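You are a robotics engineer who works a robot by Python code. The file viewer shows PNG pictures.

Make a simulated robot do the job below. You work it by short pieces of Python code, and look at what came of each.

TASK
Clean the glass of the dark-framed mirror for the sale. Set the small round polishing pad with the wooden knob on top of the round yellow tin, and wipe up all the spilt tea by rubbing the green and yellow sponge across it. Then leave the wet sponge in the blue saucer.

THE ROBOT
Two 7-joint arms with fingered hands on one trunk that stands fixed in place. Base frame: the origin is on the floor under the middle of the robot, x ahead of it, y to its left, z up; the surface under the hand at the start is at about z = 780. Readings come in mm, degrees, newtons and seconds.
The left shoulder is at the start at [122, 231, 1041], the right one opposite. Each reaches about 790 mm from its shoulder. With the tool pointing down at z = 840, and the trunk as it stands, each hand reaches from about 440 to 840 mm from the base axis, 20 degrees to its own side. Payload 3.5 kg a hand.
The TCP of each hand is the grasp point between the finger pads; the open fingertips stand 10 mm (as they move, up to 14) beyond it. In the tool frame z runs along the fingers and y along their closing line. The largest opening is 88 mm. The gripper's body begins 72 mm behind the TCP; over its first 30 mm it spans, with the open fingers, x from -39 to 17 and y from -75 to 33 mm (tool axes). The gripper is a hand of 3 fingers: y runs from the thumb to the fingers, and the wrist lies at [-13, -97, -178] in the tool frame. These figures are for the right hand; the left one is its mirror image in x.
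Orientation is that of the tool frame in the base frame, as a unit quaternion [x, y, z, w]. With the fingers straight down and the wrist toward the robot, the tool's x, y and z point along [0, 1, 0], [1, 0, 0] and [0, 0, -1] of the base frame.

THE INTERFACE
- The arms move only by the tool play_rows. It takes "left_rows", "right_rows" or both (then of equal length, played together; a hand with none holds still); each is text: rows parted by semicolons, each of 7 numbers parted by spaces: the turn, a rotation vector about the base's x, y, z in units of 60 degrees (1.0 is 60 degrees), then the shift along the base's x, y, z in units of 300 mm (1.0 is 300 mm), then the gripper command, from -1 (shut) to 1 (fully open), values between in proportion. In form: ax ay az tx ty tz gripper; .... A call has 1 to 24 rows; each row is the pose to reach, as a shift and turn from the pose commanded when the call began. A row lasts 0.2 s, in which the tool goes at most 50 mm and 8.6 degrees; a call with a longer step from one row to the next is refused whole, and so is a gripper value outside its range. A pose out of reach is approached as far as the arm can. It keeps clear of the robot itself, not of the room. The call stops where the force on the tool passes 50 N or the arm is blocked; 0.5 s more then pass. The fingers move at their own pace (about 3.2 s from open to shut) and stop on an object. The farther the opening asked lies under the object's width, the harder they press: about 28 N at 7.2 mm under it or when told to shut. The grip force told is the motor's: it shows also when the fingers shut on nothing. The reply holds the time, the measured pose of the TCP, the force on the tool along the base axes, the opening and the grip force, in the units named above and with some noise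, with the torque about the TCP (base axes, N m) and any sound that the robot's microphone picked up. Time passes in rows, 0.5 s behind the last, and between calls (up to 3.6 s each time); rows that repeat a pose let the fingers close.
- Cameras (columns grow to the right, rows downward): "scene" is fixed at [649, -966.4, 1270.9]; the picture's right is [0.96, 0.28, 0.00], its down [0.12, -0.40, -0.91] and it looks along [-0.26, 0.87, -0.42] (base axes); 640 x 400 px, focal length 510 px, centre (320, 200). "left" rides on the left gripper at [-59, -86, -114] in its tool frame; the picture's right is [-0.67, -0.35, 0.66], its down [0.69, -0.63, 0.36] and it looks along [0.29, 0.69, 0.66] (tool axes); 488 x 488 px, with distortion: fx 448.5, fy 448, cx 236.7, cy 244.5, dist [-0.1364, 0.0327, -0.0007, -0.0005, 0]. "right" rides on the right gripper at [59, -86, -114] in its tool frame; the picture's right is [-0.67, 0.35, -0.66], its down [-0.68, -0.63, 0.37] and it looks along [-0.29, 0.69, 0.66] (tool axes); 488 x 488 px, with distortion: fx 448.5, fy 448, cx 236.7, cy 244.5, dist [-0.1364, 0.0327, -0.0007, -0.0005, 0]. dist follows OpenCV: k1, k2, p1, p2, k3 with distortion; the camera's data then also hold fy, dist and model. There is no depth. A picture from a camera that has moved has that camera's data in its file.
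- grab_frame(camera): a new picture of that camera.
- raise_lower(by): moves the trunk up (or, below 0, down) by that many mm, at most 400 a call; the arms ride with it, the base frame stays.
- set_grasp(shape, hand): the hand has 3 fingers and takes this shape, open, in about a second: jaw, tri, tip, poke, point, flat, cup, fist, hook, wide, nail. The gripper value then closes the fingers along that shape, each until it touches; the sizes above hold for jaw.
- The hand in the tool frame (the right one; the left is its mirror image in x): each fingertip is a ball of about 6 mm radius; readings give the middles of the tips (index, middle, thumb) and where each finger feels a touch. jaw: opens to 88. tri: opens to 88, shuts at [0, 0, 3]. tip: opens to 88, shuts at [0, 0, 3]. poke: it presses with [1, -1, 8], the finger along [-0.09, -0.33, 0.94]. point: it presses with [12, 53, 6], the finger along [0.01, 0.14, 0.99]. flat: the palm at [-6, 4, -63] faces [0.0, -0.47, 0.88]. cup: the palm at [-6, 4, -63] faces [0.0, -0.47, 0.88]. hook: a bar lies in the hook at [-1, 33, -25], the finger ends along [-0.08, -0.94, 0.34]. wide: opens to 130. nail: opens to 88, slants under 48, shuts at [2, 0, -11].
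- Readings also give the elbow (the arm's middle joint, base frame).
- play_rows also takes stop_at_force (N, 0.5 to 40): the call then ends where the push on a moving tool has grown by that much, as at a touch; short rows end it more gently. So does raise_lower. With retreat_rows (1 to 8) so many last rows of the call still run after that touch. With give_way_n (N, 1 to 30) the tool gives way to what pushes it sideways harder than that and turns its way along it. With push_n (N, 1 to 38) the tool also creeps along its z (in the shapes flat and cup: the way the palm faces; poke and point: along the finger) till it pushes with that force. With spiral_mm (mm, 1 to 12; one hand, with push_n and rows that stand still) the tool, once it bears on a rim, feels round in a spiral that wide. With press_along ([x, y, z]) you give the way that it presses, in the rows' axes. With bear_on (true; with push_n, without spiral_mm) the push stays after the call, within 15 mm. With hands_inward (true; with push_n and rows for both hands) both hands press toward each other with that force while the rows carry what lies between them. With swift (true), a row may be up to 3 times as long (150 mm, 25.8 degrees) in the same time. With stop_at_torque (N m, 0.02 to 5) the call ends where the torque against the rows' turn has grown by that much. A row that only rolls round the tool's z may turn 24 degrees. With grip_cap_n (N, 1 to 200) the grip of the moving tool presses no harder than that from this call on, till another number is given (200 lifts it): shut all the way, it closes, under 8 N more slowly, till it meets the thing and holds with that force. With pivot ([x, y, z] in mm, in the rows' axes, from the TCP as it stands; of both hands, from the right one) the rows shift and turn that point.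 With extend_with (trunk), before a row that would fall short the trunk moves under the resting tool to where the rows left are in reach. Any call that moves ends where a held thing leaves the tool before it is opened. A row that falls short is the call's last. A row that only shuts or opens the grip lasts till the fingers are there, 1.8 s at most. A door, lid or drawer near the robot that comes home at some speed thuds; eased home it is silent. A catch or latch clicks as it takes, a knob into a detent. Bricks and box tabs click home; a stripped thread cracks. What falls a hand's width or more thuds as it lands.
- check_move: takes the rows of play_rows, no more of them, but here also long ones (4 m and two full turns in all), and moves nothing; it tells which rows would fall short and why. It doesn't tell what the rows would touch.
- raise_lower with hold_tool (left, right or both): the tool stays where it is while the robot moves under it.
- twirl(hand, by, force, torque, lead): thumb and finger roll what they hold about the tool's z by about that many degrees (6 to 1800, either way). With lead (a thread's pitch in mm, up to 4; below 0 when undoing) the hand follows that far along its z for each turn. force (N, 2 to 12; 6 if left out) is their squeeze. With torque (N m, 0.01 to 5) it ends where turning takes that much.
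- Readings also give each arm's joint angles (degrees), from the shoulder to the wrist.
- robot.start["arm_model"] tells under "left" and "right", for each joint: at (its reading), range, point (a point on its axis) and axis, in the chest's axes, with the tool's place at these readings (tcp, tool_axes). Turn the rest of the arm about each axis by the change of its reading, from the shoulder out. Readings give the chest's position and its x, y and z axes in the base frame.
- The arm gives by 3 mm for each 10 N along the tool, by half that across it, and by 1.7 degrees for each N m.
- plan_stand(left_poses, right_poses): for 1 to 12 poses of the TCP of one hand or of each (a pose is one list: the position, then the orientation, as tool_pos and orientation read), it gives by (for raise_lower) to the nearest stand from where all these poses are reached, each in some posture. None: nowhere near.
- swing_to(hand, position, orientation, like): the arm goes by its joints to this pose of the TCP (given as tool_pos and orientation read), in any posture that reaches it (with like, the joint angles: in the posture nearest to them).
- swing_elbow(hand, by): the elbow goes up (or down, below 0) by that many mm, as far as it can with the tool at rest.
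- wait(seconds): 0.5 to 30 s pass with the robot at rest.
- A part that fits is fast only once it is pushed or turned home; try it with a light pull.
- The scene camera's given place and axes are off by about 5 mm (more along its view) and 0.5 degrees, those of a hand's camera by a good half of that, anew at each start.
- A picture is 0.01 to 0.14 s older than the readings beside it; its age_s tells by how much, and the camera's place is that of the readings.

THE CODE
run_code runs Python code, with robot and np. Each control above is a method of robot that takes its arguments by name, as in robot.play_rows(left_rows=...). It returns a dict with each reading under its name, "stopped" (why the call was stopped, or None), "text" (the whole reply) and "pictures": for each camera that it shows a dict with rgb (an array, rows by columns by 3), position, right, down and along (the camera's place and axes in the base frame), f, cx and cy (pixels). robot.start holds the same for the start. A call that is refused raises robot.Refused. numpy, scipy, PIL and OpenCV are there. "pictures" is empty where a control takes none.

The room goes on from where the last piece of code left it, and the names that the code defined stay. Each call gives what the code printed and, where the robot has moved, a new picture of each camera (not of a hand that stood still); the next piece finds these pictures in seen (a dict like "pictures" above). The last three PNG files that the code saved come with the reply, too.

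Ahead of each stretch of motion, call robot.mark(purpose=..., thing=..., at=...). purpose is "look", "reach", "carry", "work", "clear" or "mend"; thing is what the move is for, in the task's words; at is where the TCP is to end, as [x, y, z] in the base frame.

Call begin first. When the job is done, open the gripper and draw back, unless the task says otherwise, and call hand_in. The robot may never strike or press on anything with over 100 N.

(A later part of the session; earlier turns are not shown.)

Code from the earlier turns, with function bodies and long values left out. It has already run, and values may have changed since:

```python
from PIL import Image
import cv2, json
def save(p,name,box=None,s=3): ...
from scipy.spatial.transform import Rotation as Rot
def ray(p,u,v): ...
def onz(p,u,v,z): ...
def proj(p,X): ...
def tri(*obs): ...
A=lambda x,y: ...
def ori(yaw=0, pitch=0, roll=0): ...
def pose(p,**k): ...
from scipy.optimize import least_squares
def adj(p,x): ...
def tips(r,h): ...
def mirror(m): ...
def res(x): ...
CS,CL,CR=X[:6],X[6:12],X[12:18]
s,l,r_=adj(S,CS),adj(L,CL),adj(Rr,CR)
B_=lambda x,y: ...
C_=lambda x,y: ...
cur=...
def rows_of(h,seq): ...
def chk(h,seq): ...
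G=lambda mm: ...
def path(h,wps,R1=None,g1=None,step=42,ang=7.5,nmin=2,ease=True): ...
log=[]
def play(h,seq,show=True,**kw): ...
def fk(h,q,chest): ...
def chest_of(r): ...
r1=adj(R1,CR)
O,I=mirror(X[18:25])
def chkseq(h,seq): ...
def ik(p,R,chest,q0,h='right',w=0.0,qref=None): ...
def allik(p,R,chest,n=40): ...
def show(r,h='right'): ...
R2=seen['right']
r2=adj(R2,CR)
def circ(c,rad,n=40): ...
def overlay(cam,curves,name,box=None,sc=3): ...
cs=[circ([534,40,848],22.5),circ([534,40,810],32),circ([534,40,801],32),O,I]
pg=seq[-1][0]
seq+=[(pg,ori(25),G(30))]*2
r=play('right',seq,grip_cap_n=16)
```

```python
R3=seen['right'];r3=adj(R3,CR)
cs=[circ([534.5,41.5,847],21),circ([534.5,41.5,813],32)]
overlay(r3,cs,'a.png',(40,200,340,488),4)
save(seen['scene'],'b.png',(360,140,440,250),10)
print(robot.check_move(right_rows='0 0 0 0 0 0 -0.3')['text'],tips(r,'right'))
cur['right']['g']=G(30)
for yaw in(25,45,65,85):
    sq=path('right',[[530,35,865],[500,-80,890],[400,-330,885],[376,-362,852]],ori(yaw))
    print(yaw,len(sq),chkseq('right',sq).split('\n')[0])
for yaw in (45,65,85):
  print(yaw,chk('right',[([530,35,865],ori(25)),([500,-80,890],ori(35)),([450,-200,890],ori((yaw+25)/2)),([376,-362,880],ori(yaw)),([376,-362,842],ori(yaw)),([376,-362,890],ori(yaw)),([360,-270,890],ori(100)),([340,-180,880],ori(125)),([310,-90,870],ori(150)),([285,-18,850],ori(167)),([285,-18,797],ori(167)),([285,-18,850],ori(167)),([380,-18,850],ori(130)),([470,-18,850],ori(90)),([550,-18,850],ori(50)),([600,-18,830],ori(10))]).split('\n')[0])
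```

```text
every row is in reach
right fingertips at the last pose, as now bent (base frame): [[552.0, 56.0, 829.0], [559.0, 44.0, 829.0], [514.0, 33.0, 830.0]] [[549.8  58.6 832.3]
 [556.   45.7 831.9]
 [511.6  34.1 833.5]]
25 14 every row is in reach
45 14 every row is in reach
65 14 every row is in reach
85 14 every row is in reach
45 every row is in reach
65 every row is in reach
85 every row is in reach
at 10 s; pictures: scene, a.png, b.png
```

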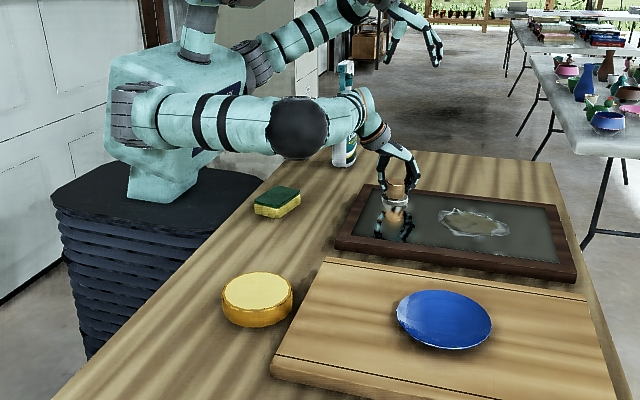

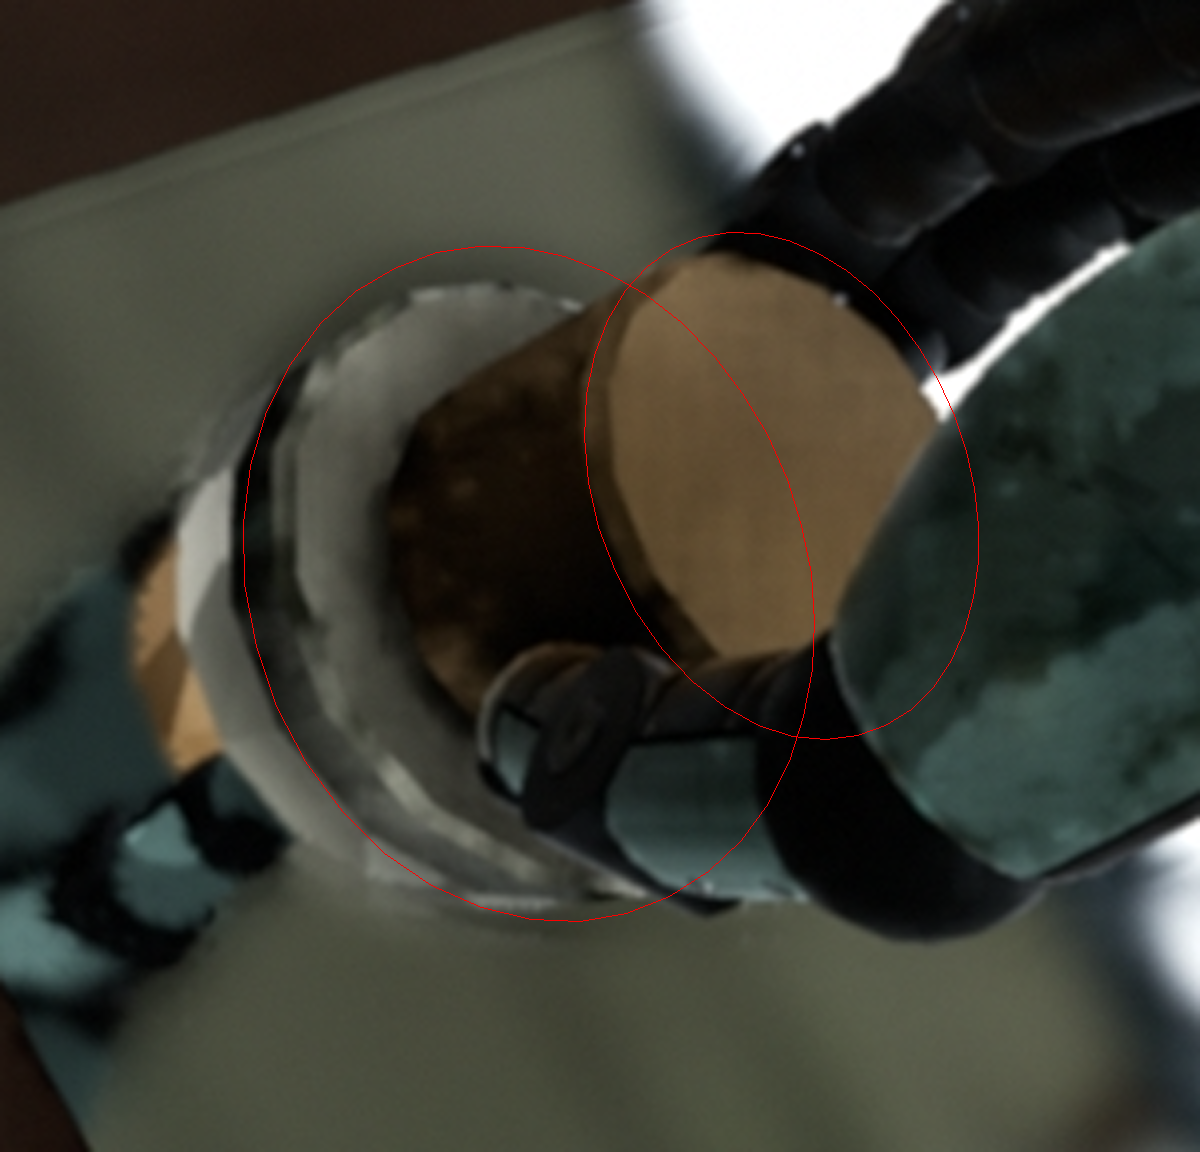

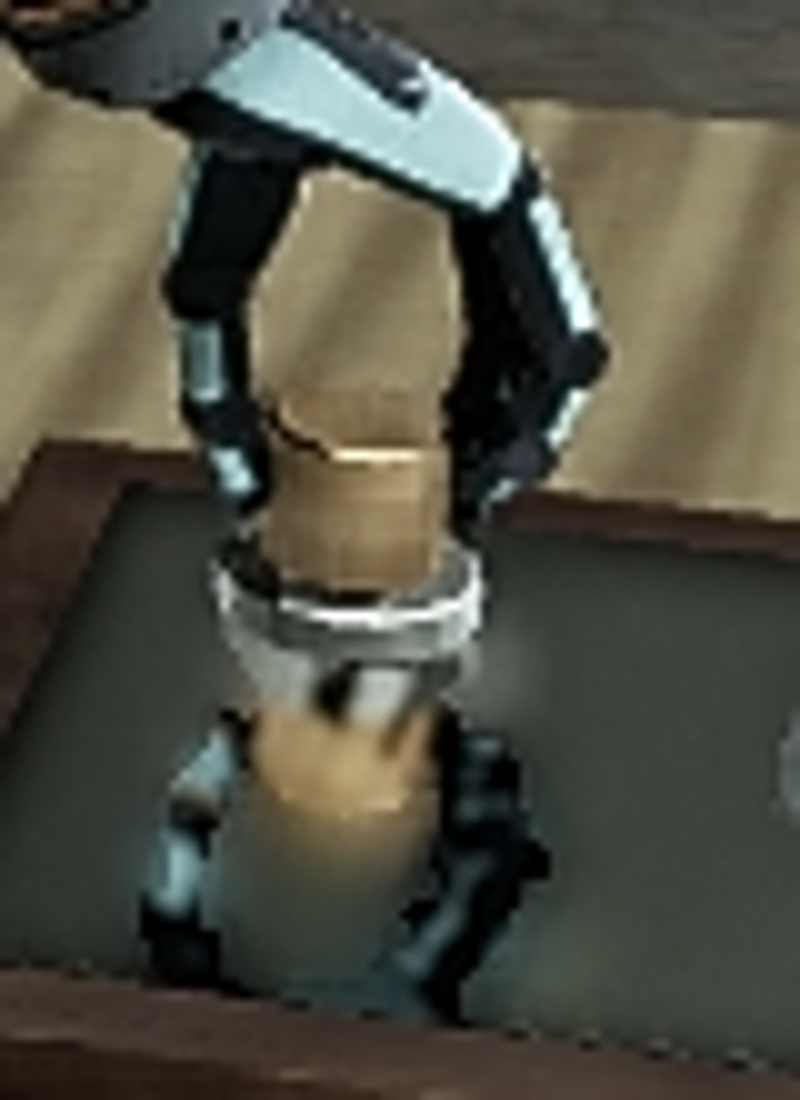

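```python
ch=chest_of(r)
q=np.array([81,36,-64,122,140,-103,-34.])
for j1 in range(85,150,10):
    q2=q.copy();q2[0]=j1;q2[2]-=10
    q,e=ik(np.array([285,-18,797.]),ori(167),ch,q2,w=0.02);print(q,round(e,2),fk('right',q,ch)[2][3])
# tin: fit circle of pale lid in scene and first right picture
def edge(cam,box,cond):
    im=cam['rgb'].astype(int);m=np.zeros(im.shape[:2],np.uint8);sub=im[box[1]:box[3],box[0]:box[2]]
    m[box[1]:box[3],box[0]:box[2]]=cond(sub[...,0],sub[...,1],sub[...,2])
    c=max(cv2.findContours(m,cv2.RETR_EXTERNAL,cv2.CHAIN_APPROX_NONE)[0],key=cv2.contourArea)[:,0]
    return c[(c[:,0]>1)&(c[:,1]<im.shape[0]-2)]+.5
e1=edge(s,(215,265,300,330),lambda r,g,b:(g>185)&(b>100))
e2=edge(r_,(0,390,100,488),lambda r,g,b:(g>160)&(b>85))
def fitc(obs,x0):
    def f(x):return np.concatenate([[np.linalg.norm(onz(c,u,v,x[2])[:2]-x[:2])-x[3] for u,v in e[::3]] for c,e in obs])
    so=least_squares(f,x0,loss='soft_l1');return so.x,so.fun.std()
print('tin',fitc([(s,e1),(r_,e2)],[376,-362,810,48]))
bl=lambda r,g,b:(b>r+20)
print('saucer',fitc([(s,edge(s,(380,280,510,360),bl)),(r_,edge(r_,(120,150,250,300),bl))],[660,-358,813,70]))
```

```text
[ 84.   37.  -66.7 122.  140.5 -99.3 -36.8] 0.0 [ 403.  -312.5  945.3]
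[ 88.3  38.6 -71.1 122.1 140.4 -93.4 -41. ] 0.0 [ 408.4 -313.5  967.3]
[ 94.3  40.3 -77.2 122.2 140.9 -85.9 -46.7] 0.0 [ 413.7 -312.2  997. ]
[101.5  41.4 -84.7 122.3 142.4 -77.6 -53.5] 0.0 [ 417.3 -306.8 1032. ]
[109.4  41.6 -92.9 122.3 145.4 -69.4 -61.3] 0.0 [ 417.8 -296.7 1068.6]
[ 117.1   40.7 -100.9  122.3  149.9  -62.   -69.7] 0.0 [ 414.9 -282.4 1103.3]
[ 124.1   38.9 -108.1  122.1  155.8  -56.   -78.6] 0.0 [ 409.1 -265.3 1133.7]
tin (array([ 378. , -362.5,  812.4,   48.6]), np.float64(1.0539634880084914))
saucer (array([ 659.8, -359.9,  817.6,   65. ]), np.float64(1.2175925378866264))
at 10 s; pictures: none, as the robot has not moved
```

```python
robot.mark(purpose='carry',thing='polishing pad onto the round yellow tin',at=[377,-362,844])
seq=path('right',[[532,38,862],[500,-70,886],[395,-325,882],[377,-362,854]],ori(75))
t=chkseq('right',seq);print(t)
if t.startswith('every'):
    r=play('right',seq)
    if not r['stopped'] and np.linalg.norm(np.array(r['right_tool_pos'])-seq[-1][0])<7 and r['right_finger_gap']>31:
        g=cur['right']['g']
        r=play('right',[(np.array([377,-362,z]),ori(75),g) for z in np.arange(851,835,-2.5)],stop_at_force=2.5)
```

```text
every row is in reach
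right fingertips at the last pose, as now bent (base frame): [[378.0, -339.0, 851.0], [392.0, -342.0, 851.0], [371.0, -383.0, 852.0]]
clock: 12.8
right_tool_pos: [377.3, -361.8, 854.6]
right_orientation: [0.129, 0.992, 0.002, 0.0]
right_contact_force: [-0.2, -0.6, -0.7]
right_torque: [-0.02, -0.01, 0.03]
right_finger_gap: 31.0
right_gripper_force: 7.2
right_shape: jaw
right_fingertips: [[4.8, 21.2, 3.6], [-8.7, 21.9, 2.7], [-0.8, -22.0, 1.6]]
right_touch: [[3.9, 18.3, 3.6], [-8.6, 17.9, 3.0], [0.4, -17.8, 2.0]]
right_joint angles: [83.8, 123.0, -83.5, 123.9, 158.7, -61.3, -60.5]
right_elbow: [98.5, -517.3, 1135.3]
right joints allow a turn about the tool's z of: [50.0, -20.0]
trunk travel left (down, up): [-116.0, 338.0]
chest position: [62.6, -1.8, 1029.1]
chest axes: [[0.9543, 0.0003, -0.299], [0.0, 1.0, 0.0011], [0.299, -0.001, 0.9543]]
at 13 s; pictures: scene, right
```

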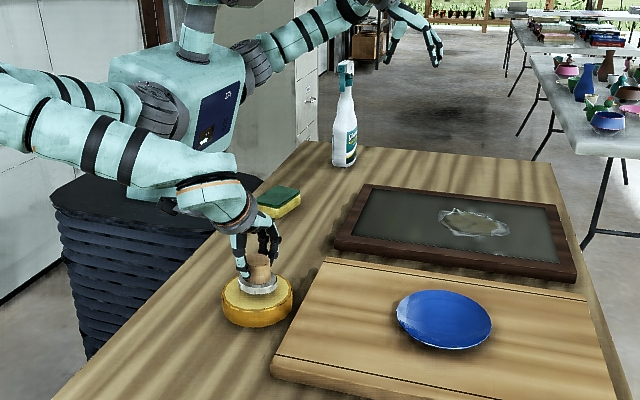

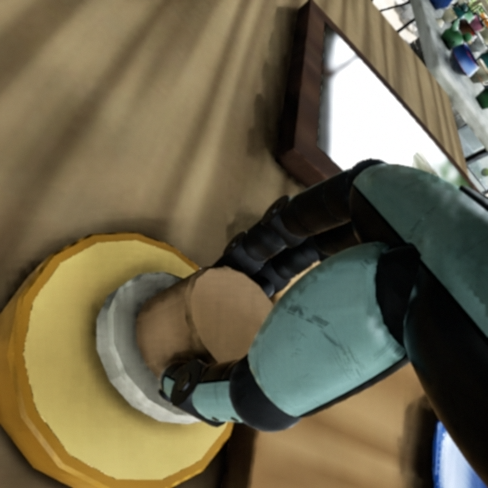

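```python
g=cur['right']['g']
r=play('right',[(np.array([377,-362,z]),ori(75),g) for z in np.arange(851,835,-2.5)],stop_at_force=2.5)
```

```text
** base pose reset to measured
clock: 14.5
right_tool_pos: [376.2, -363.5, 843.3]
right_orientation: [0.131, 0.991, 0.0, 0.0]
right_contact_force: [0.0, -0.3, -0.2]
right_torque: [0.0, 0.03, 0.0]
right_finger_gap: 32.0
right_gripper_force: 7.2
right_shape: jaw
right_fingertips: [[4.5, 21.7, 3.0], [-8.7, 21.9, 2.7], [-0.8, -22.0, 1.6]]
right_touch: [[3.9, 18.1, 3.2], [-8.7, 18.4, 3.2], [0.1, -18.0, 1.9]]
right_joint angles: [82.8, 122.3, -84.8, 123.9, 157.5, -59.0, -62.5]
right_elbow: [105.3, -516.4, 1133.4]
right joints allow a turn about the tool's z of: [50.0, -30.0]
trunk travel left (down, up): [-117.0, 338.0]
chest position: [62.5, -1.7, 1029.1]
chest axes: [[0.9543, 0.0003, -0.2989], [0.0, 1.0, 0.001], [0.2989, -0.0009, 0.9543]]
stopped in row 6 (right hand): the force on the tool changed by as much as was asked; the commanded pose now lies on the row's line, as far along as the tool got
at 15 s; pictures: scene, right
```

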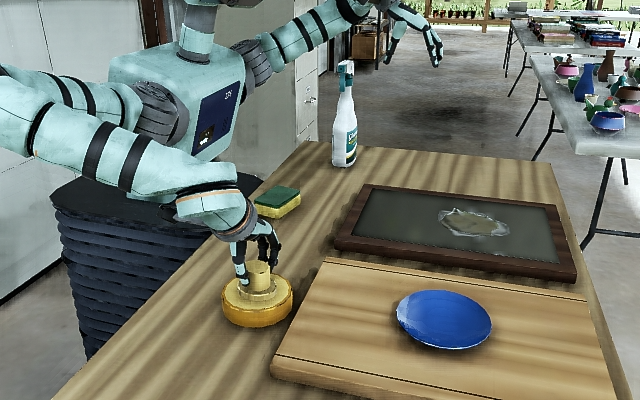

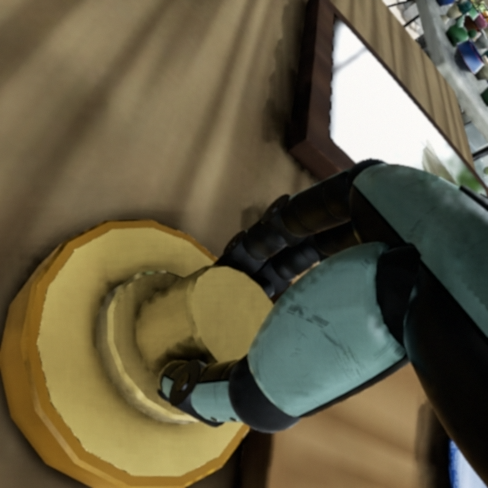

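```python
print(robot.check_move(right_rows='0 0 0 0 0 0 -0.3')['text'],tips(r,'right'))
p0=cur['right']['p'].copy()
rel=[(p0,ori(75),G(64)),(p0+[0,0,14],ori(75),G(72)),(p0+[0,0,34],ori(75),G(80)),(p0+[0,0,50],ori(75),G(84))]
keep=dict(cur['right'])
cur['right']=dict(p=rel[-1][0],R=ori(75),g=G(84))
def blend(seq,y0,y1,fn):
    n=len(seq);return [(p,ori(y0+(y1-y0)*fn((i+1)/n)),g) for i,(p,R,g) in enumerate(seq)]
cands={}
for nm,wp,n,fn in[('a',[[330,-170,892],[285,-18,865]],14,lambda t:t),('b',[[330,-170,892],[285,-18,865]],17,lambda t:max(0,(t-.25)/.75)),('c',[[340,-170,892],[285,-18,865]],19,lambda t:max(0,(t-.4)/.6))]:
    cands[nm]=blend(path('right',wp,None,1.0,nmin=n),75,167.5,fn)
cur['right']=keep
for k,v in cands.items(): print(k,chkseq('right',rel+v+[(np.array([285,-18,797]),ori(167.5),1)]))
```

```text
every row is in reach
right fingertips at the last pose, as now bent (base frame): [[378.0, -339.0, 840.0], [391.0, -343.0, 840.0], [371.0, -383.0, 841.0]] [[ 377.5 -341.4  840.3]
 [ 390.3 -344.6  840.6]
 [ 371.3 -385.   841.7]]
a every row is in reach
right fingertips at the last pose, as now bent (base frame): [[263.0, -17.0, 793.0], [266.0, -3.0, 793.0], [307.0, -21.0, 794.0]]
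b every row is in reach
right fingertips at the last pose, as now bent (base frame): [[263.0, -17.0, 793.0], [266.0, -3.0, 793.0], [307.0, -21.0, 794.0]]
c every row is in reach
right fingertips at the last pose, as now bent (base frame): [[263.0, -17.0, 793.0], [266.0, -3.0, 793.0], [307.0, -21.0, 794.0]]
at 15 s; pictures: scene
```

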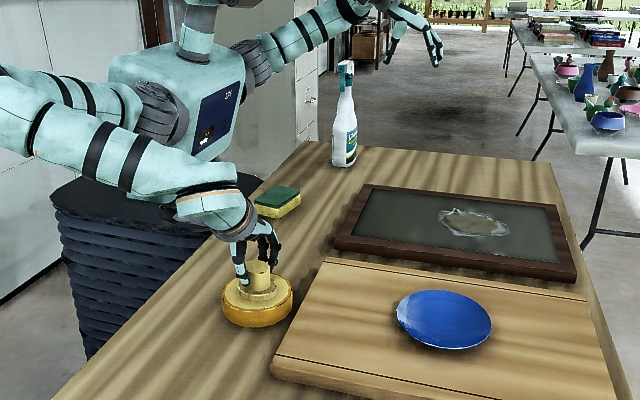

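```python
robot.mark(purpose='clear',thing='polishing pad on the tin',at=[float(v) for v in rel[-1][0]])
r=play('right',rel,show=False);print(r['right_tool_pos'],r['right_finger_gap'],r['stopped'])
t=chkseq('right',cands['a']+[(np.array([285,-18,797]),ori(167.5),1)]);print(t)
if t.startswith('every') and not r['stopped']:
    robot.mark(purpose='reach',thing='green and yellow sponge',at=[285,-18,800])
    r=play('right',cands['a'])
```

```text
[377.2, -363.5, 893.0] 79.5 None
every row is in reach
right fingertips at the last pose, as now bent (base frame): [[238.0, -12.0, 793.0], [241.0, 3.0, 793.0], [333.0, -27.0, 794.0]]
clock: 21.1
right_tool_pos: [286.5, -15.4, 865.4]
right_orientation: [-0.626, 0.78, 0.002, -0.001]
right_contact_force: [-0.2, 1.2, -0.5]
right_torque: [0.01, 0.0, 0.03]
right_finger_gap: 82.6
right_gripper_force: 0.0
right_shape: jaw
right_fingertips: [[6.5, 49.1, 3.3], [-8.7, 50.1, 2.8], [0.1, -50.2, 0.7]]
right_joint angles: [104.8, 42.8, -74.3, 123.4, 153.0, -86.3, -45.6]
right_elbow: [413.5, -309.7, 1056.7]
right joints allow a turn about the tool's z of: [60.0, -20.0]
trunk travel left (down, up): [-117.0, 338.0]
chest position: [63.2, 0.7, 1027.3]
chest axes: [[0.9539, 0.0, -0.3001], [-0.0001, 1.0, -0.0004], [0.3001, 0.0004, 0.9539]]
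at 21 s; pictures: scene, right
```

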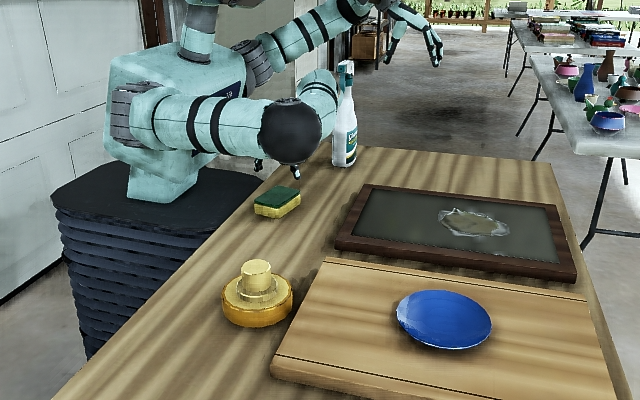

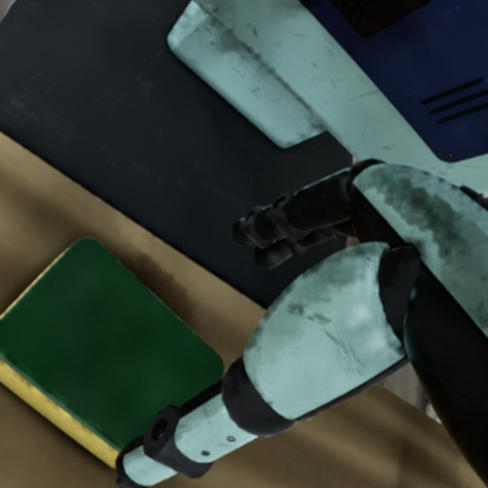

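```python
R4=seen['right'];r4=adj(R4,CR);s4=adj(seen['scene'],CS)
gr=lambda r,g,b:(g>r+12)&(g>b+4)
e4=edge(r4,(0,220,240,470),gr);es=edge(s4,(245,178,310,222),gr)
for z in(808,811,814):
    for c,e in((r4,e4),(s4,es)):
        Q=np.array([onz(c,u,v,z)[:2] for u,v in e],np.float32);print(z,cv2.minAreaRect(Q))
def rect(c,a,b,yaw,n=8):
    k=np.array([[-a,-b,0],[-a,b,0],[a,b,0],[a,-b,0],[-a,-b,0]])/2
    k=np.concatenate([np.linspace(k[i],k[i+1],n,endpoint=False) for i in range(4)])
    return np.array(c)+Rot.from_euler('z',yaw,degrees=True).apply(k)
cs=[rect([285,-18,811],64,96,-12.5),rect([285,-18,781],64,96,-12.5)]
overlay(r4,cs,'a.png',(0,200,300,488),4);overlay(s4,cs,'b.png',(240,150,320,230),10)
```

```text
808 ((284.7183532714844, -16.95614242553711), (96.34368133544922, 67.43404388427734), 76.0855712890625)
808 ((282.8687744140625, -17.267372131347656), (106.14306640625, 72.18441772460938), 75.64627075195312)
811 ((285.9464416503906, -18.206195831298828), (94.67526245117188, 66.26628112792969), 76.08551788330078)
811 ((285.2381286621094, -23.41119384765625), (105.45879364013672, 71.71906280517578), 75.64627838134766)
814 ((287.1745300292969, -19.45623016357422), (93.00686645507812, 65.0985107421875), 76.0855484008789)
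814 ((287.6075134277344, -29.555034637451172), (104.77447509765625, 71.25366973876953), 75.64627838134766)
at 21 s; pictures: a.png, b.png
```

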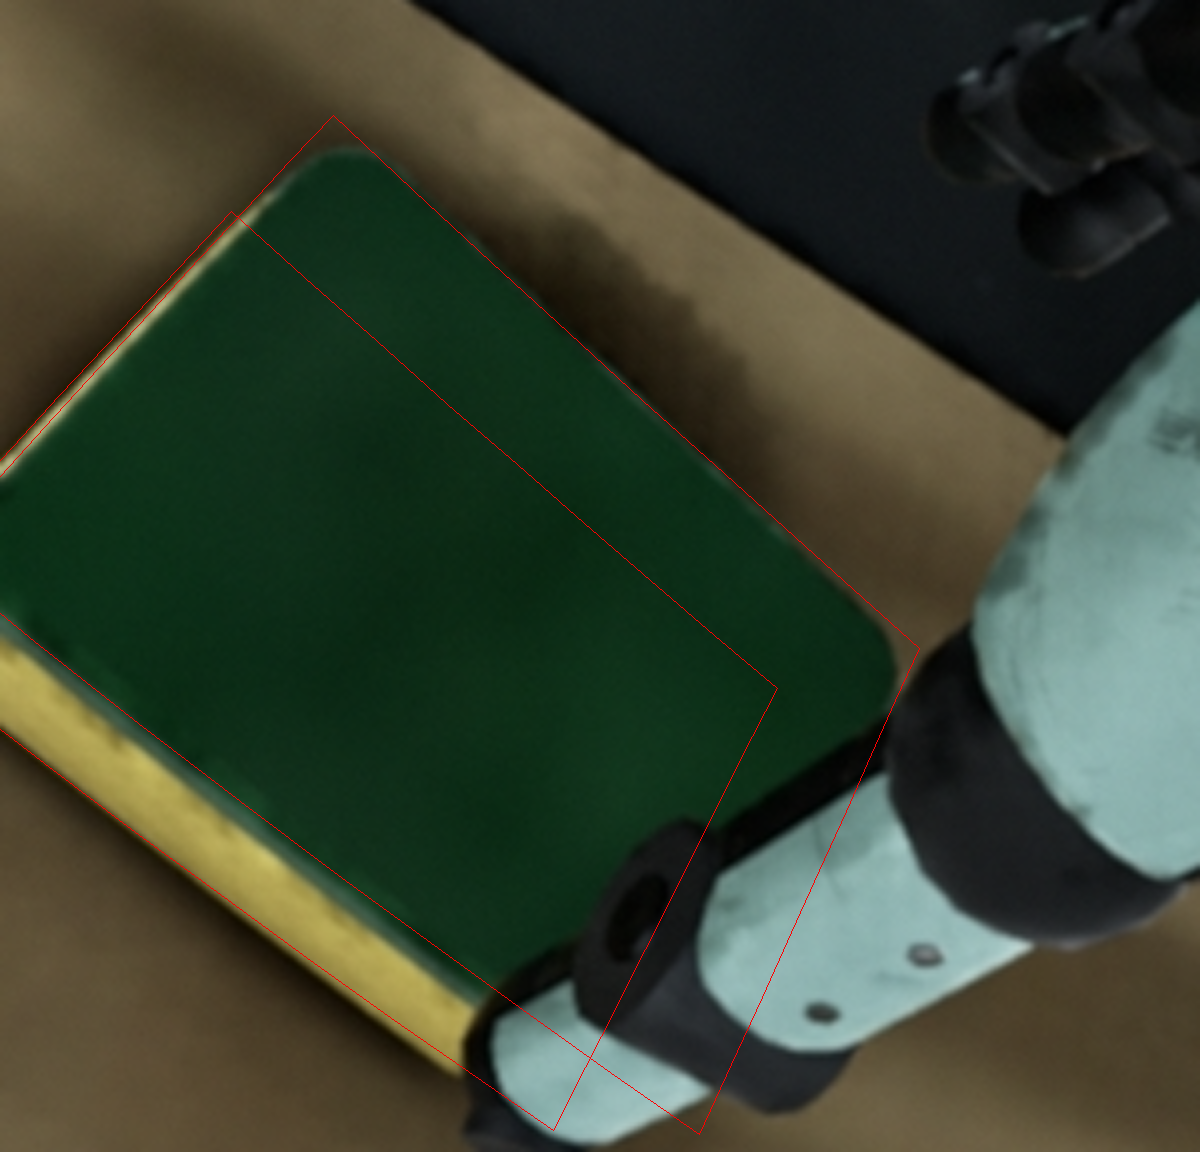

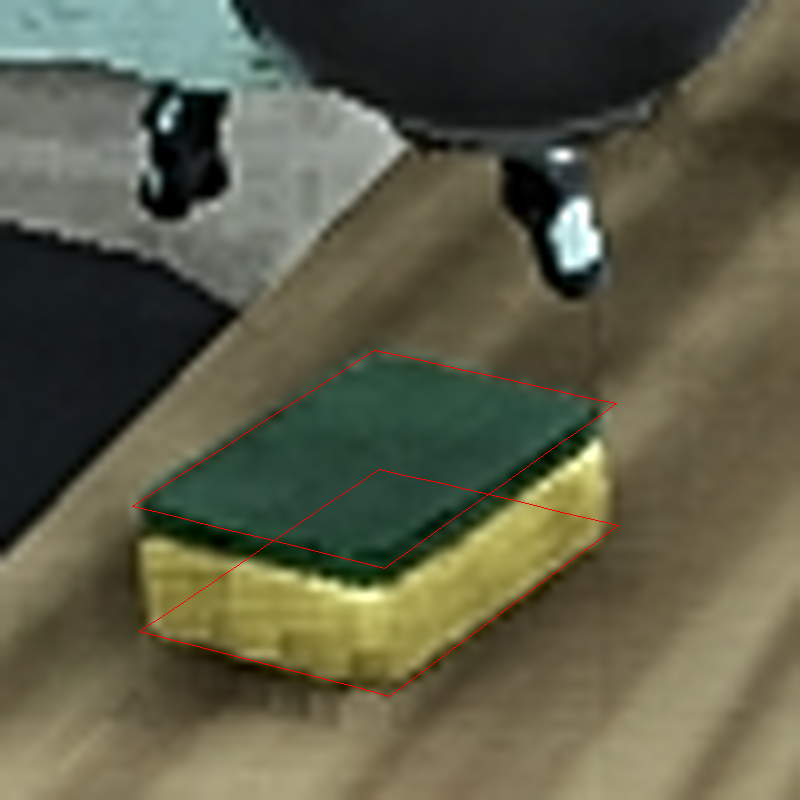

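```python
seq=path('right',[[285,-20,798.5]],ori(166.5),1.0,step=25)
seq+=[(seq[-1][0],ori(166.5),G(35))]*2
t=chkseq('right',seq);print(t)
if t.startswith('every'): r=play('right',seq,grip_cap_n=22)
```

```text
every row is in reach
right fingertips at the last pose, as now bent (base frame): [[237.0, -13.0, 795.0], [239.0, 2.0, 795.0], [334.0, -30.0, 797.0]]
clock: 24.0
right_tool_pos: [285.0, -17.7, 798.1]
right_orientation: [-0.619, 0.785, 0.001, -0.002]
right_contact_force: [0.0, 0.5, -0.2]
right_mean force: [0.35, -0.18, -0.35]
right_torque: [0.02, 0.02, 0.01]
right_finger_gap: 28.7
right_gripper_force: 5.2
right_shape: jaw
right_fingertips: [[5.5, 21.5, 2.2], [-9.7, 22.3, 2.8], [1.0, -16.5, 2.9]]
right_joint angles: [96.3, 40.5, -78.9, 122.8, 140.9, -83.2, -47.3]
right_elbow: [414.0, -311.2, 1009.5]
right joints allow a turn about the tool's z of: [60.0, -160.0]
trunk travel left (down, up): [-117.0, 338.0]
chest position: [63.2, 0.7, 1027.3]
chest axes: [[0.9539, -0.0001, -0.3], [0.0, 1.0, -0.0003], [0.3, 0.0003, 0.9539]]
at 24 s; pictures: scene, right
```

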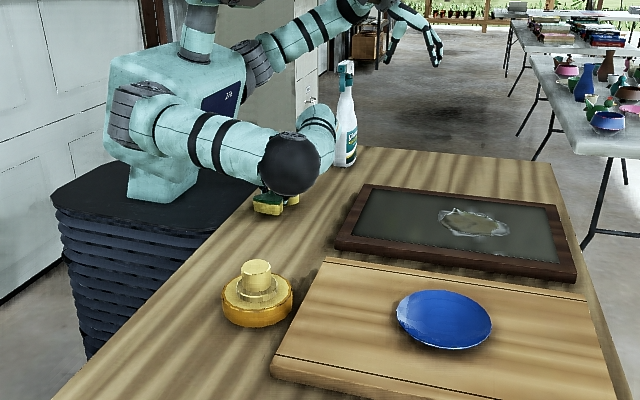

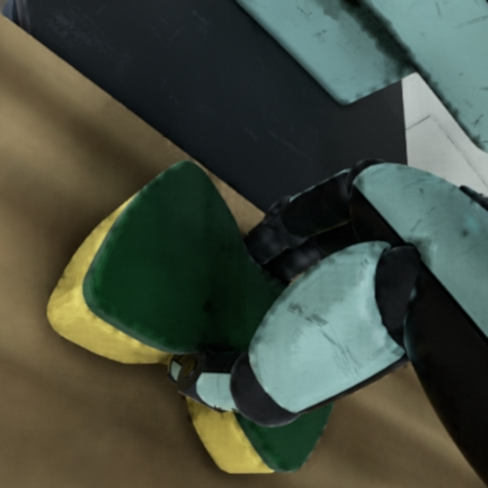

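```python
R5=seen['right'];r5=adj(R5,CR);s5=adj(seen['scene'],CS)
overlay(r5,cs,'a.png',(20,130,380,488),4);overlay(s5,cs,'b.png',(240,150,320,230),10)
for yl,ye in((166.5,15),):
    sq=path('right',[[290,-20,828],[340,-22,855],[480,-25,862],[590,-20,845]],ori(ye),ang=8.2)
    print(len(sq),chkseq('right',sq))
```

```text
21 every row is in reach
right fingertips at the last pose, as now bent (base frame): [[612.0, -8.0, 840.0], [616.0, -21.0, 840.0], [569.0, -24.0, 841.0]]
at 24 s; pictures: scene, a.png, b.png
```

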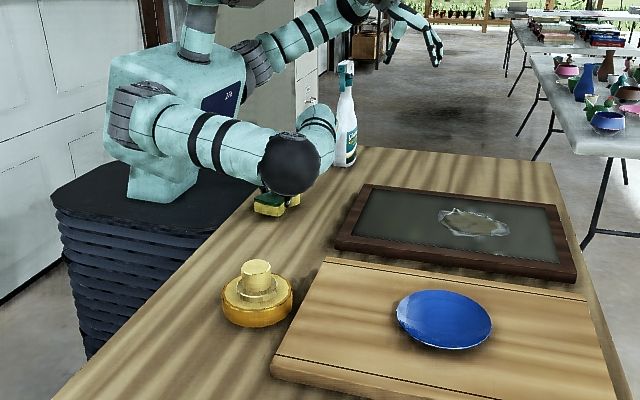

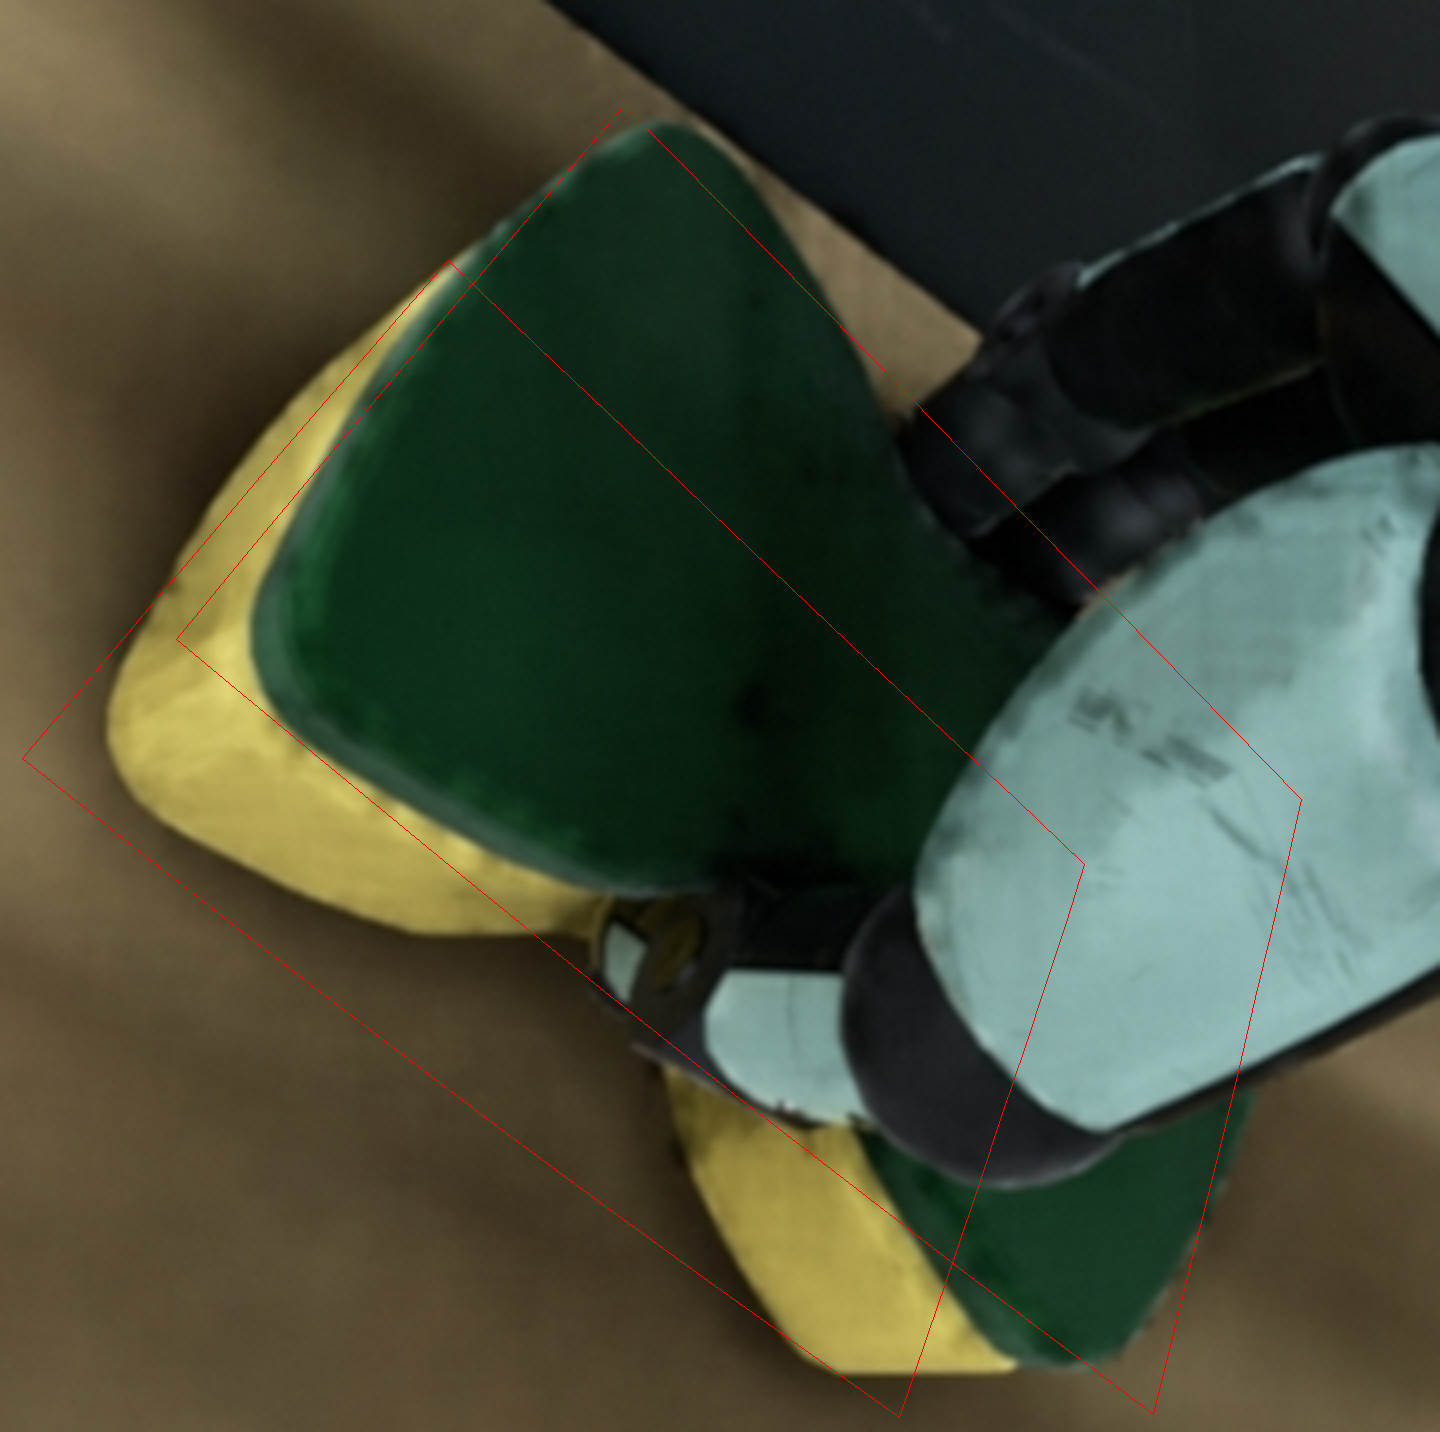

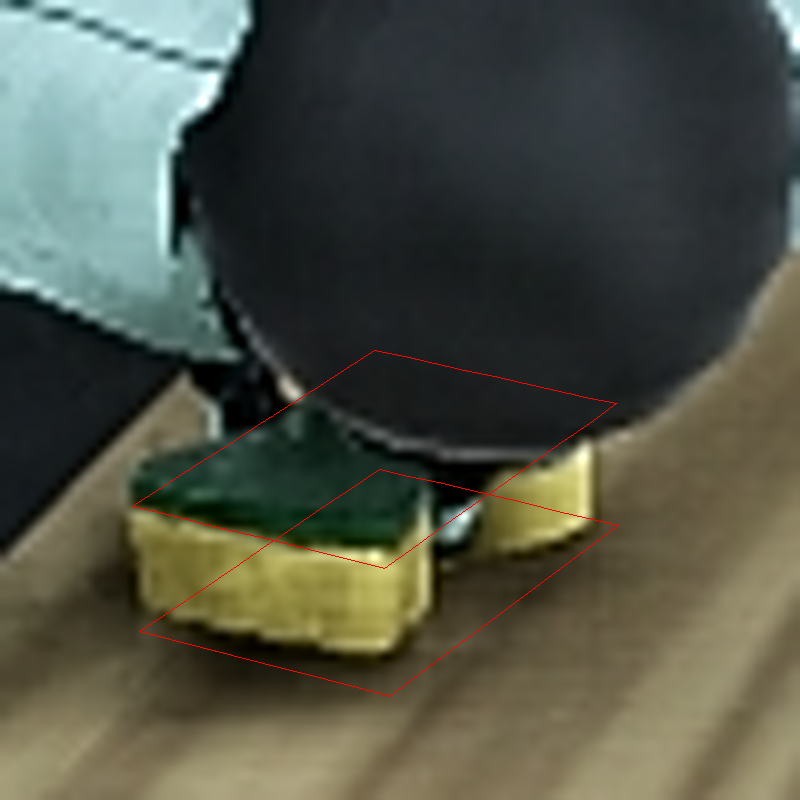

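```python
for ye in(5,12,20):
  for xe in(760,775,790):
    w=[([290,-20,835],ori(160)),([340,-22,855],ori(135)),([480,-10,862],ori(70)),([596,12,836],ori(ye)),([596,12,815],ori(ye))]
    w+=[([x,12,815],ori(ye)) for x in np.linspace(630,xe-8,6)]+[([xe,-20,815],ori(ye)),([xe,-48,815],ori(ye)),([600,-48,815],ori(ye)),([600,-48,870],ori(ye)),([660,-360,870],ori(0)),([660,-360,825],ori(0))]
    print(ye,xe,chk('right',w).split('\n')[0])
for x in(740,760,775,790):
    print(x,ik(np.array([x,-15,815.]),ori(12),chest_of(r),np.array([101,33,-78,50,80,-71,75.]),w=0.01))
```

```text
5 760 every row is in reach
5 775 right hand would fall short: row 11 (row 11: the arm is stretched; short by 3.0 mm and 0.0 degrees; another posture of the arm reaches the last pose; with extend_with the robot looks for a place from which the rows are in reach)
5 790 right hand would fall short: row 11, 12, 13 (row 11: the arm is stretched; short by 18.0 mm and 0.0 degrees; another posture of the arm reaches the last pose; with extend_with the robot looks for a place from which the rows are in reach)
12 760 every row is in reach
12 775 right hand would fall short: row 11 (row 11: the arm is stretched; short by 4.0 mm and 0.0 degrees; another posture of the arm reaches the last pose; with extend_with the robot looks for a place from which the rows are in reach)
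12 790 right hand would fall short: row 11, 12, 13 (row 11: the arm is stretched; short by 20.0 mm and 0.0 degrees; another posture of the arm reaches the last pose; with extend_with the robot looks for a place from which the rows are in reach)
20 760 every row is in reach
20 775 right hand would fall short: row 11 (row 11: the arm is stretched; short by 5.0 mm and 0.0 degrees; another posture of the arm reaches the last pose; with extend_with the robot looks for a place from which the rows are in reach)
20 790 right hand would fall short: row 11, 12, 13 (row 11: the arm is stretched; short by 20.0 mm and 0.0 degrees; another posture of the arm reaches the last pose; with extend_with the robot looks for a place from which the rows are in reach)
740 (array([101.7,  25.6, -74.9,  49.3,  83.4, -65.6,  58.5]), np.float64(0.0013225935172866785))
760 (array([102.6,  19.7, -72.6,  35.6,  85.6, -63.1,  48.6]), np.float64(0.004470577879294753))
775 (array([105.9,   8.9, -71.7,  11.5,  93.1, -58.6,  31.5]), np.float64(0.7183346625118505))
790 (array([106.5,   9.4, -79.4,  11.3, 100.1, -56.1,  30.5]), np.float64(13.111104162140755))
at 24 s; pictures: scene
```

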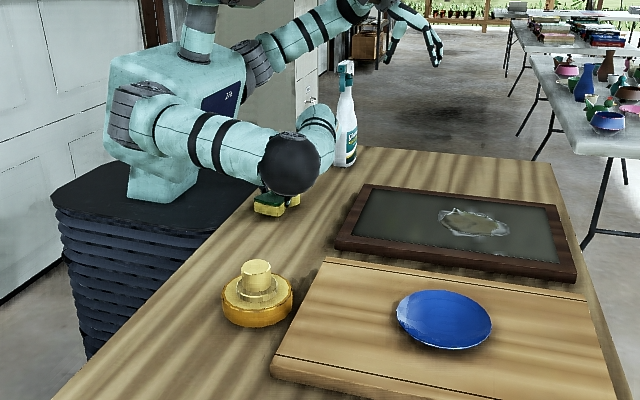

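```python
robot.mark(purpose='carry',thing='sponge to the spilt tea on the mirror',at=[594,6,820])
sq=path('right',[[290,-20,828],[340,-22,865],[480,-12,893],[594,6,900]],ori(8),ang=8.3)
t=chkseq('right',sq);print(len(sq),t)
if t.startswith('every'): r=play('right',sq)
```

```text
21 every row is in reach
right fingertips at the last pose, as now bent (base frame): [[617.0, 16.0, 895.0], [620.0, 2.0, 895.0], [572.0, 4.0, 896.0]]
clock: 29.3
right_tool_pos: [594.9, 7.0, 900.3]
right_orientation: [0.655, 0.756, -0.002, 0.001]
right_contact_force: [-0.4, 0.1, 0.2]
right_torque: [0.0, -0.04, 0.01]
right_finger_gap: 33.2
right_gripper_force: 1.0
right_shape: jaw
right_fingertips: [[5.4, 24.6, 3.8], [-8.7, 25.4, 4.4], [-0.8, -25.6, 3.9]]
right_joint angles: [127.3, 42.3, -98.4, 97.2, 94.5, -73.2, 102.4]
right_elbow: [396.3, -275.7, 1154.8]
right joints allow a turn about the tool's z of: [50.0, -130.0]
trunk travel left (down, up): [-117.0, 338.0]
chest position: [64.9, 0.7, 1027.1]
chest axes: [[0.9535, -0.0001, -0.3013], [0.0, 1.0, -0.0003], [0.3013, 0.0003, 0.9535]]
at 29 s; pictures: scene, right
```

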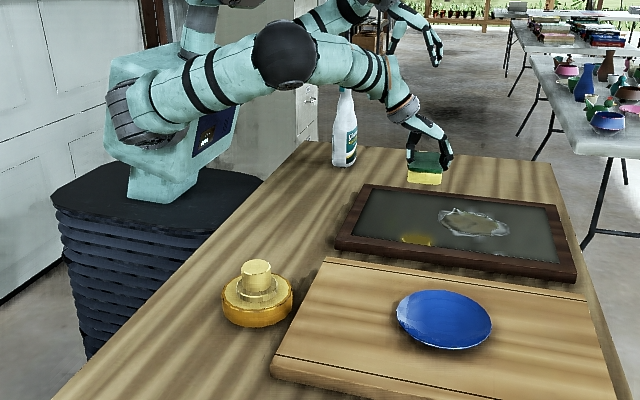

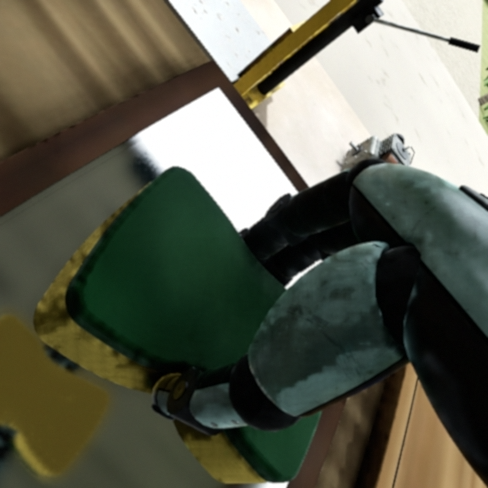

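```python
Sref=np.mean([robot.grab_frame(camera='scene')['pictures']['scene']['rgb'].astype(float) for i in range(2)],0)
r=robot.raise_lower(by=-70);log.append(r);print(r['text'])
print(robot.check_move(right_rows='0 0 0 0 0 0 -0.2')['text'],tips(r,'right'))
```

```text
clock: 30.8
left_tool_pos: [537.4, 109.9, 1020.3]
left_orientation: [0.708, 0.707, 0.002, 0.001]
left_contact_force: [0.7, -0.6, -0.6]
left_torque: [0.01, 0.0, 0.03]
left_finger_gap: 87.8
left_gripper_force: 0.0
left_shape: jaw
left_fingertips: [[-5.6, 49.2, 2.3], [8.8, 50.0, 2.1], [-0.2, -50.5, 1.4]]
left_joint angles: [148.0, 69.2, -78.2, 109.8, 129.9, -111.7, 109.5]
left_elbow: [351.3, 383.4, 1128.6]
right_tool_pos: [594.5, 7.0, 831.4]
right_orientation: [0.657, 0.754, 0.0, 0.003]
right_contact_force: [0.3, 0.1, -0.3]
right_torque: [0.02, 0.0, -0.01]
right_finger_gap: 33.2
right_gripper_force: 0.9
right_shape: jaw
right_fingertips: [[5.4, 24.6, 3.8], [-8.7, 25.4, 4.4], [-0.8, -25.6, 3.9]]
right_joint angles: [128.5, 47.0, -85.3, 105.7, 96.2, -90.7, 111.0]
right_elbow: [438.6, -301.0, 1045.9]
trunk travel left (down, up): [-47.0, 408.0]
chest position: [101.0, 0.8, 943.7]
chest axes: [[0.9053, -0.0002, -0.4249], [0.0, 1.0, -0.0003], [0.4249, 0.0003, 0.9053]]
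every row is in reach
right fingertips at the last pose, as now bent (base frame): [[619.0, 16.0, 825.0], [621.0, 2.0, 825.0], [569.0, 3.0, 825.0]] [[618.1  15.7 827.7]
 [620.9   1.8 827.1]
 [569.3   2.7 827.4]]
at 31 s; pictures: scene, right, left
```

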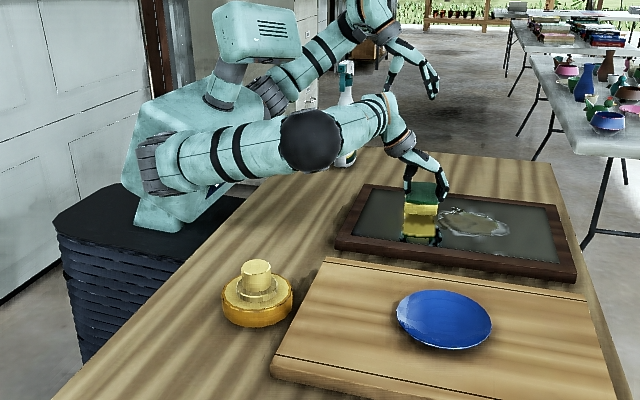

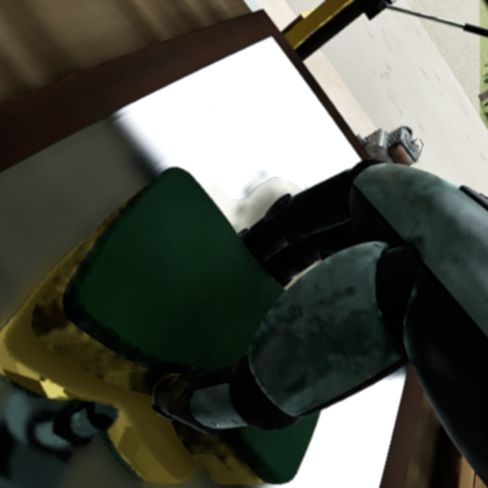

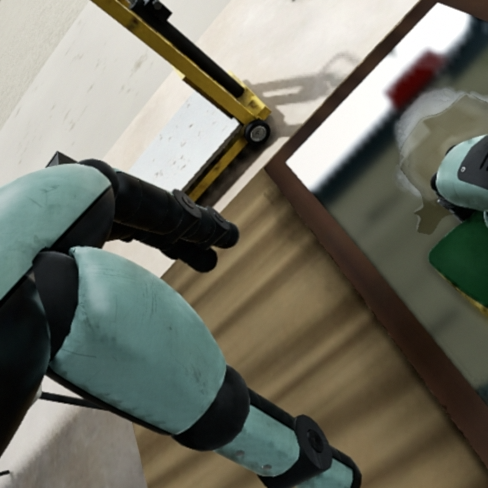

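```python
cur['right']['p']=np.array([594.5,7,829.]);cur['left']['p']=np.array(r['left_tool_pos'])
Lref=seen['left']
robot.mark(purpose='work',thing='wipe up the spilt tea with the sponge',at=[597,8,814])
sq=[(np.array([594.5+i*.35,7+i*.15,z]),ori(8),G(31)) for i,z in enumerate([826,823,820,818,816,814.5,813])]
r=play('right',sq,stop_at_force=3.5)
print(robot.check_move(right_rows='0 0 0 0 0 0 -0.2')['text'],tips(r,'right'))
save(robot.grab_frame(camera='scene')['pictures']['scene'],'a.png',(380,160,530,260),8)
```

```text
clock: 32.7
right_tool_pos: [596.5, 9.5, 814.5]
right_orientation: [0.657, 0.754, -0.001, 0.001]
right_contact_force: [-0.3, 0.2, 2.7]
right_torque: [0.0, 0.0, -0.02]
right_finger_gap: 31.2
right_gripper_force: 1.8
right_shape: jaw
right_fingertips: [[5.2, 21.9, 2.8], [-10.2, 23.0, 3.3], [-0.4, -22.6, 3.1]]
right_joint angles: [126.7, 46.1, -86.0, 105.4, 93.8, -89.6, 111.4]
right_elbow: [442.5, -298.1, 1033.9]
right joints allow a turn about the tool's z of: [50.0, -140.0]
trunk travel left (down, up): [-47.0, 408.0]
chest position: [101.2, 0.9, 943.6]
chest axes: [[0.905, -0.0002, -0.4253], [0.0, 1.0, -0.0004], [0.4253, 0.0003, 0.905]]
every row is in reach
right fingertips at the last pose, as now bent (base frame): [[618.0, 16.0, 810.0], [621.0, 2.0, 810.0], [575.0, 5.0, 810.0]] [[617.5  17.6 811.7]
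 [620.7   2.5 811.2]
 [574.2   6.  811.4]]
at 33 s; pictures: scene, right, a.png
```

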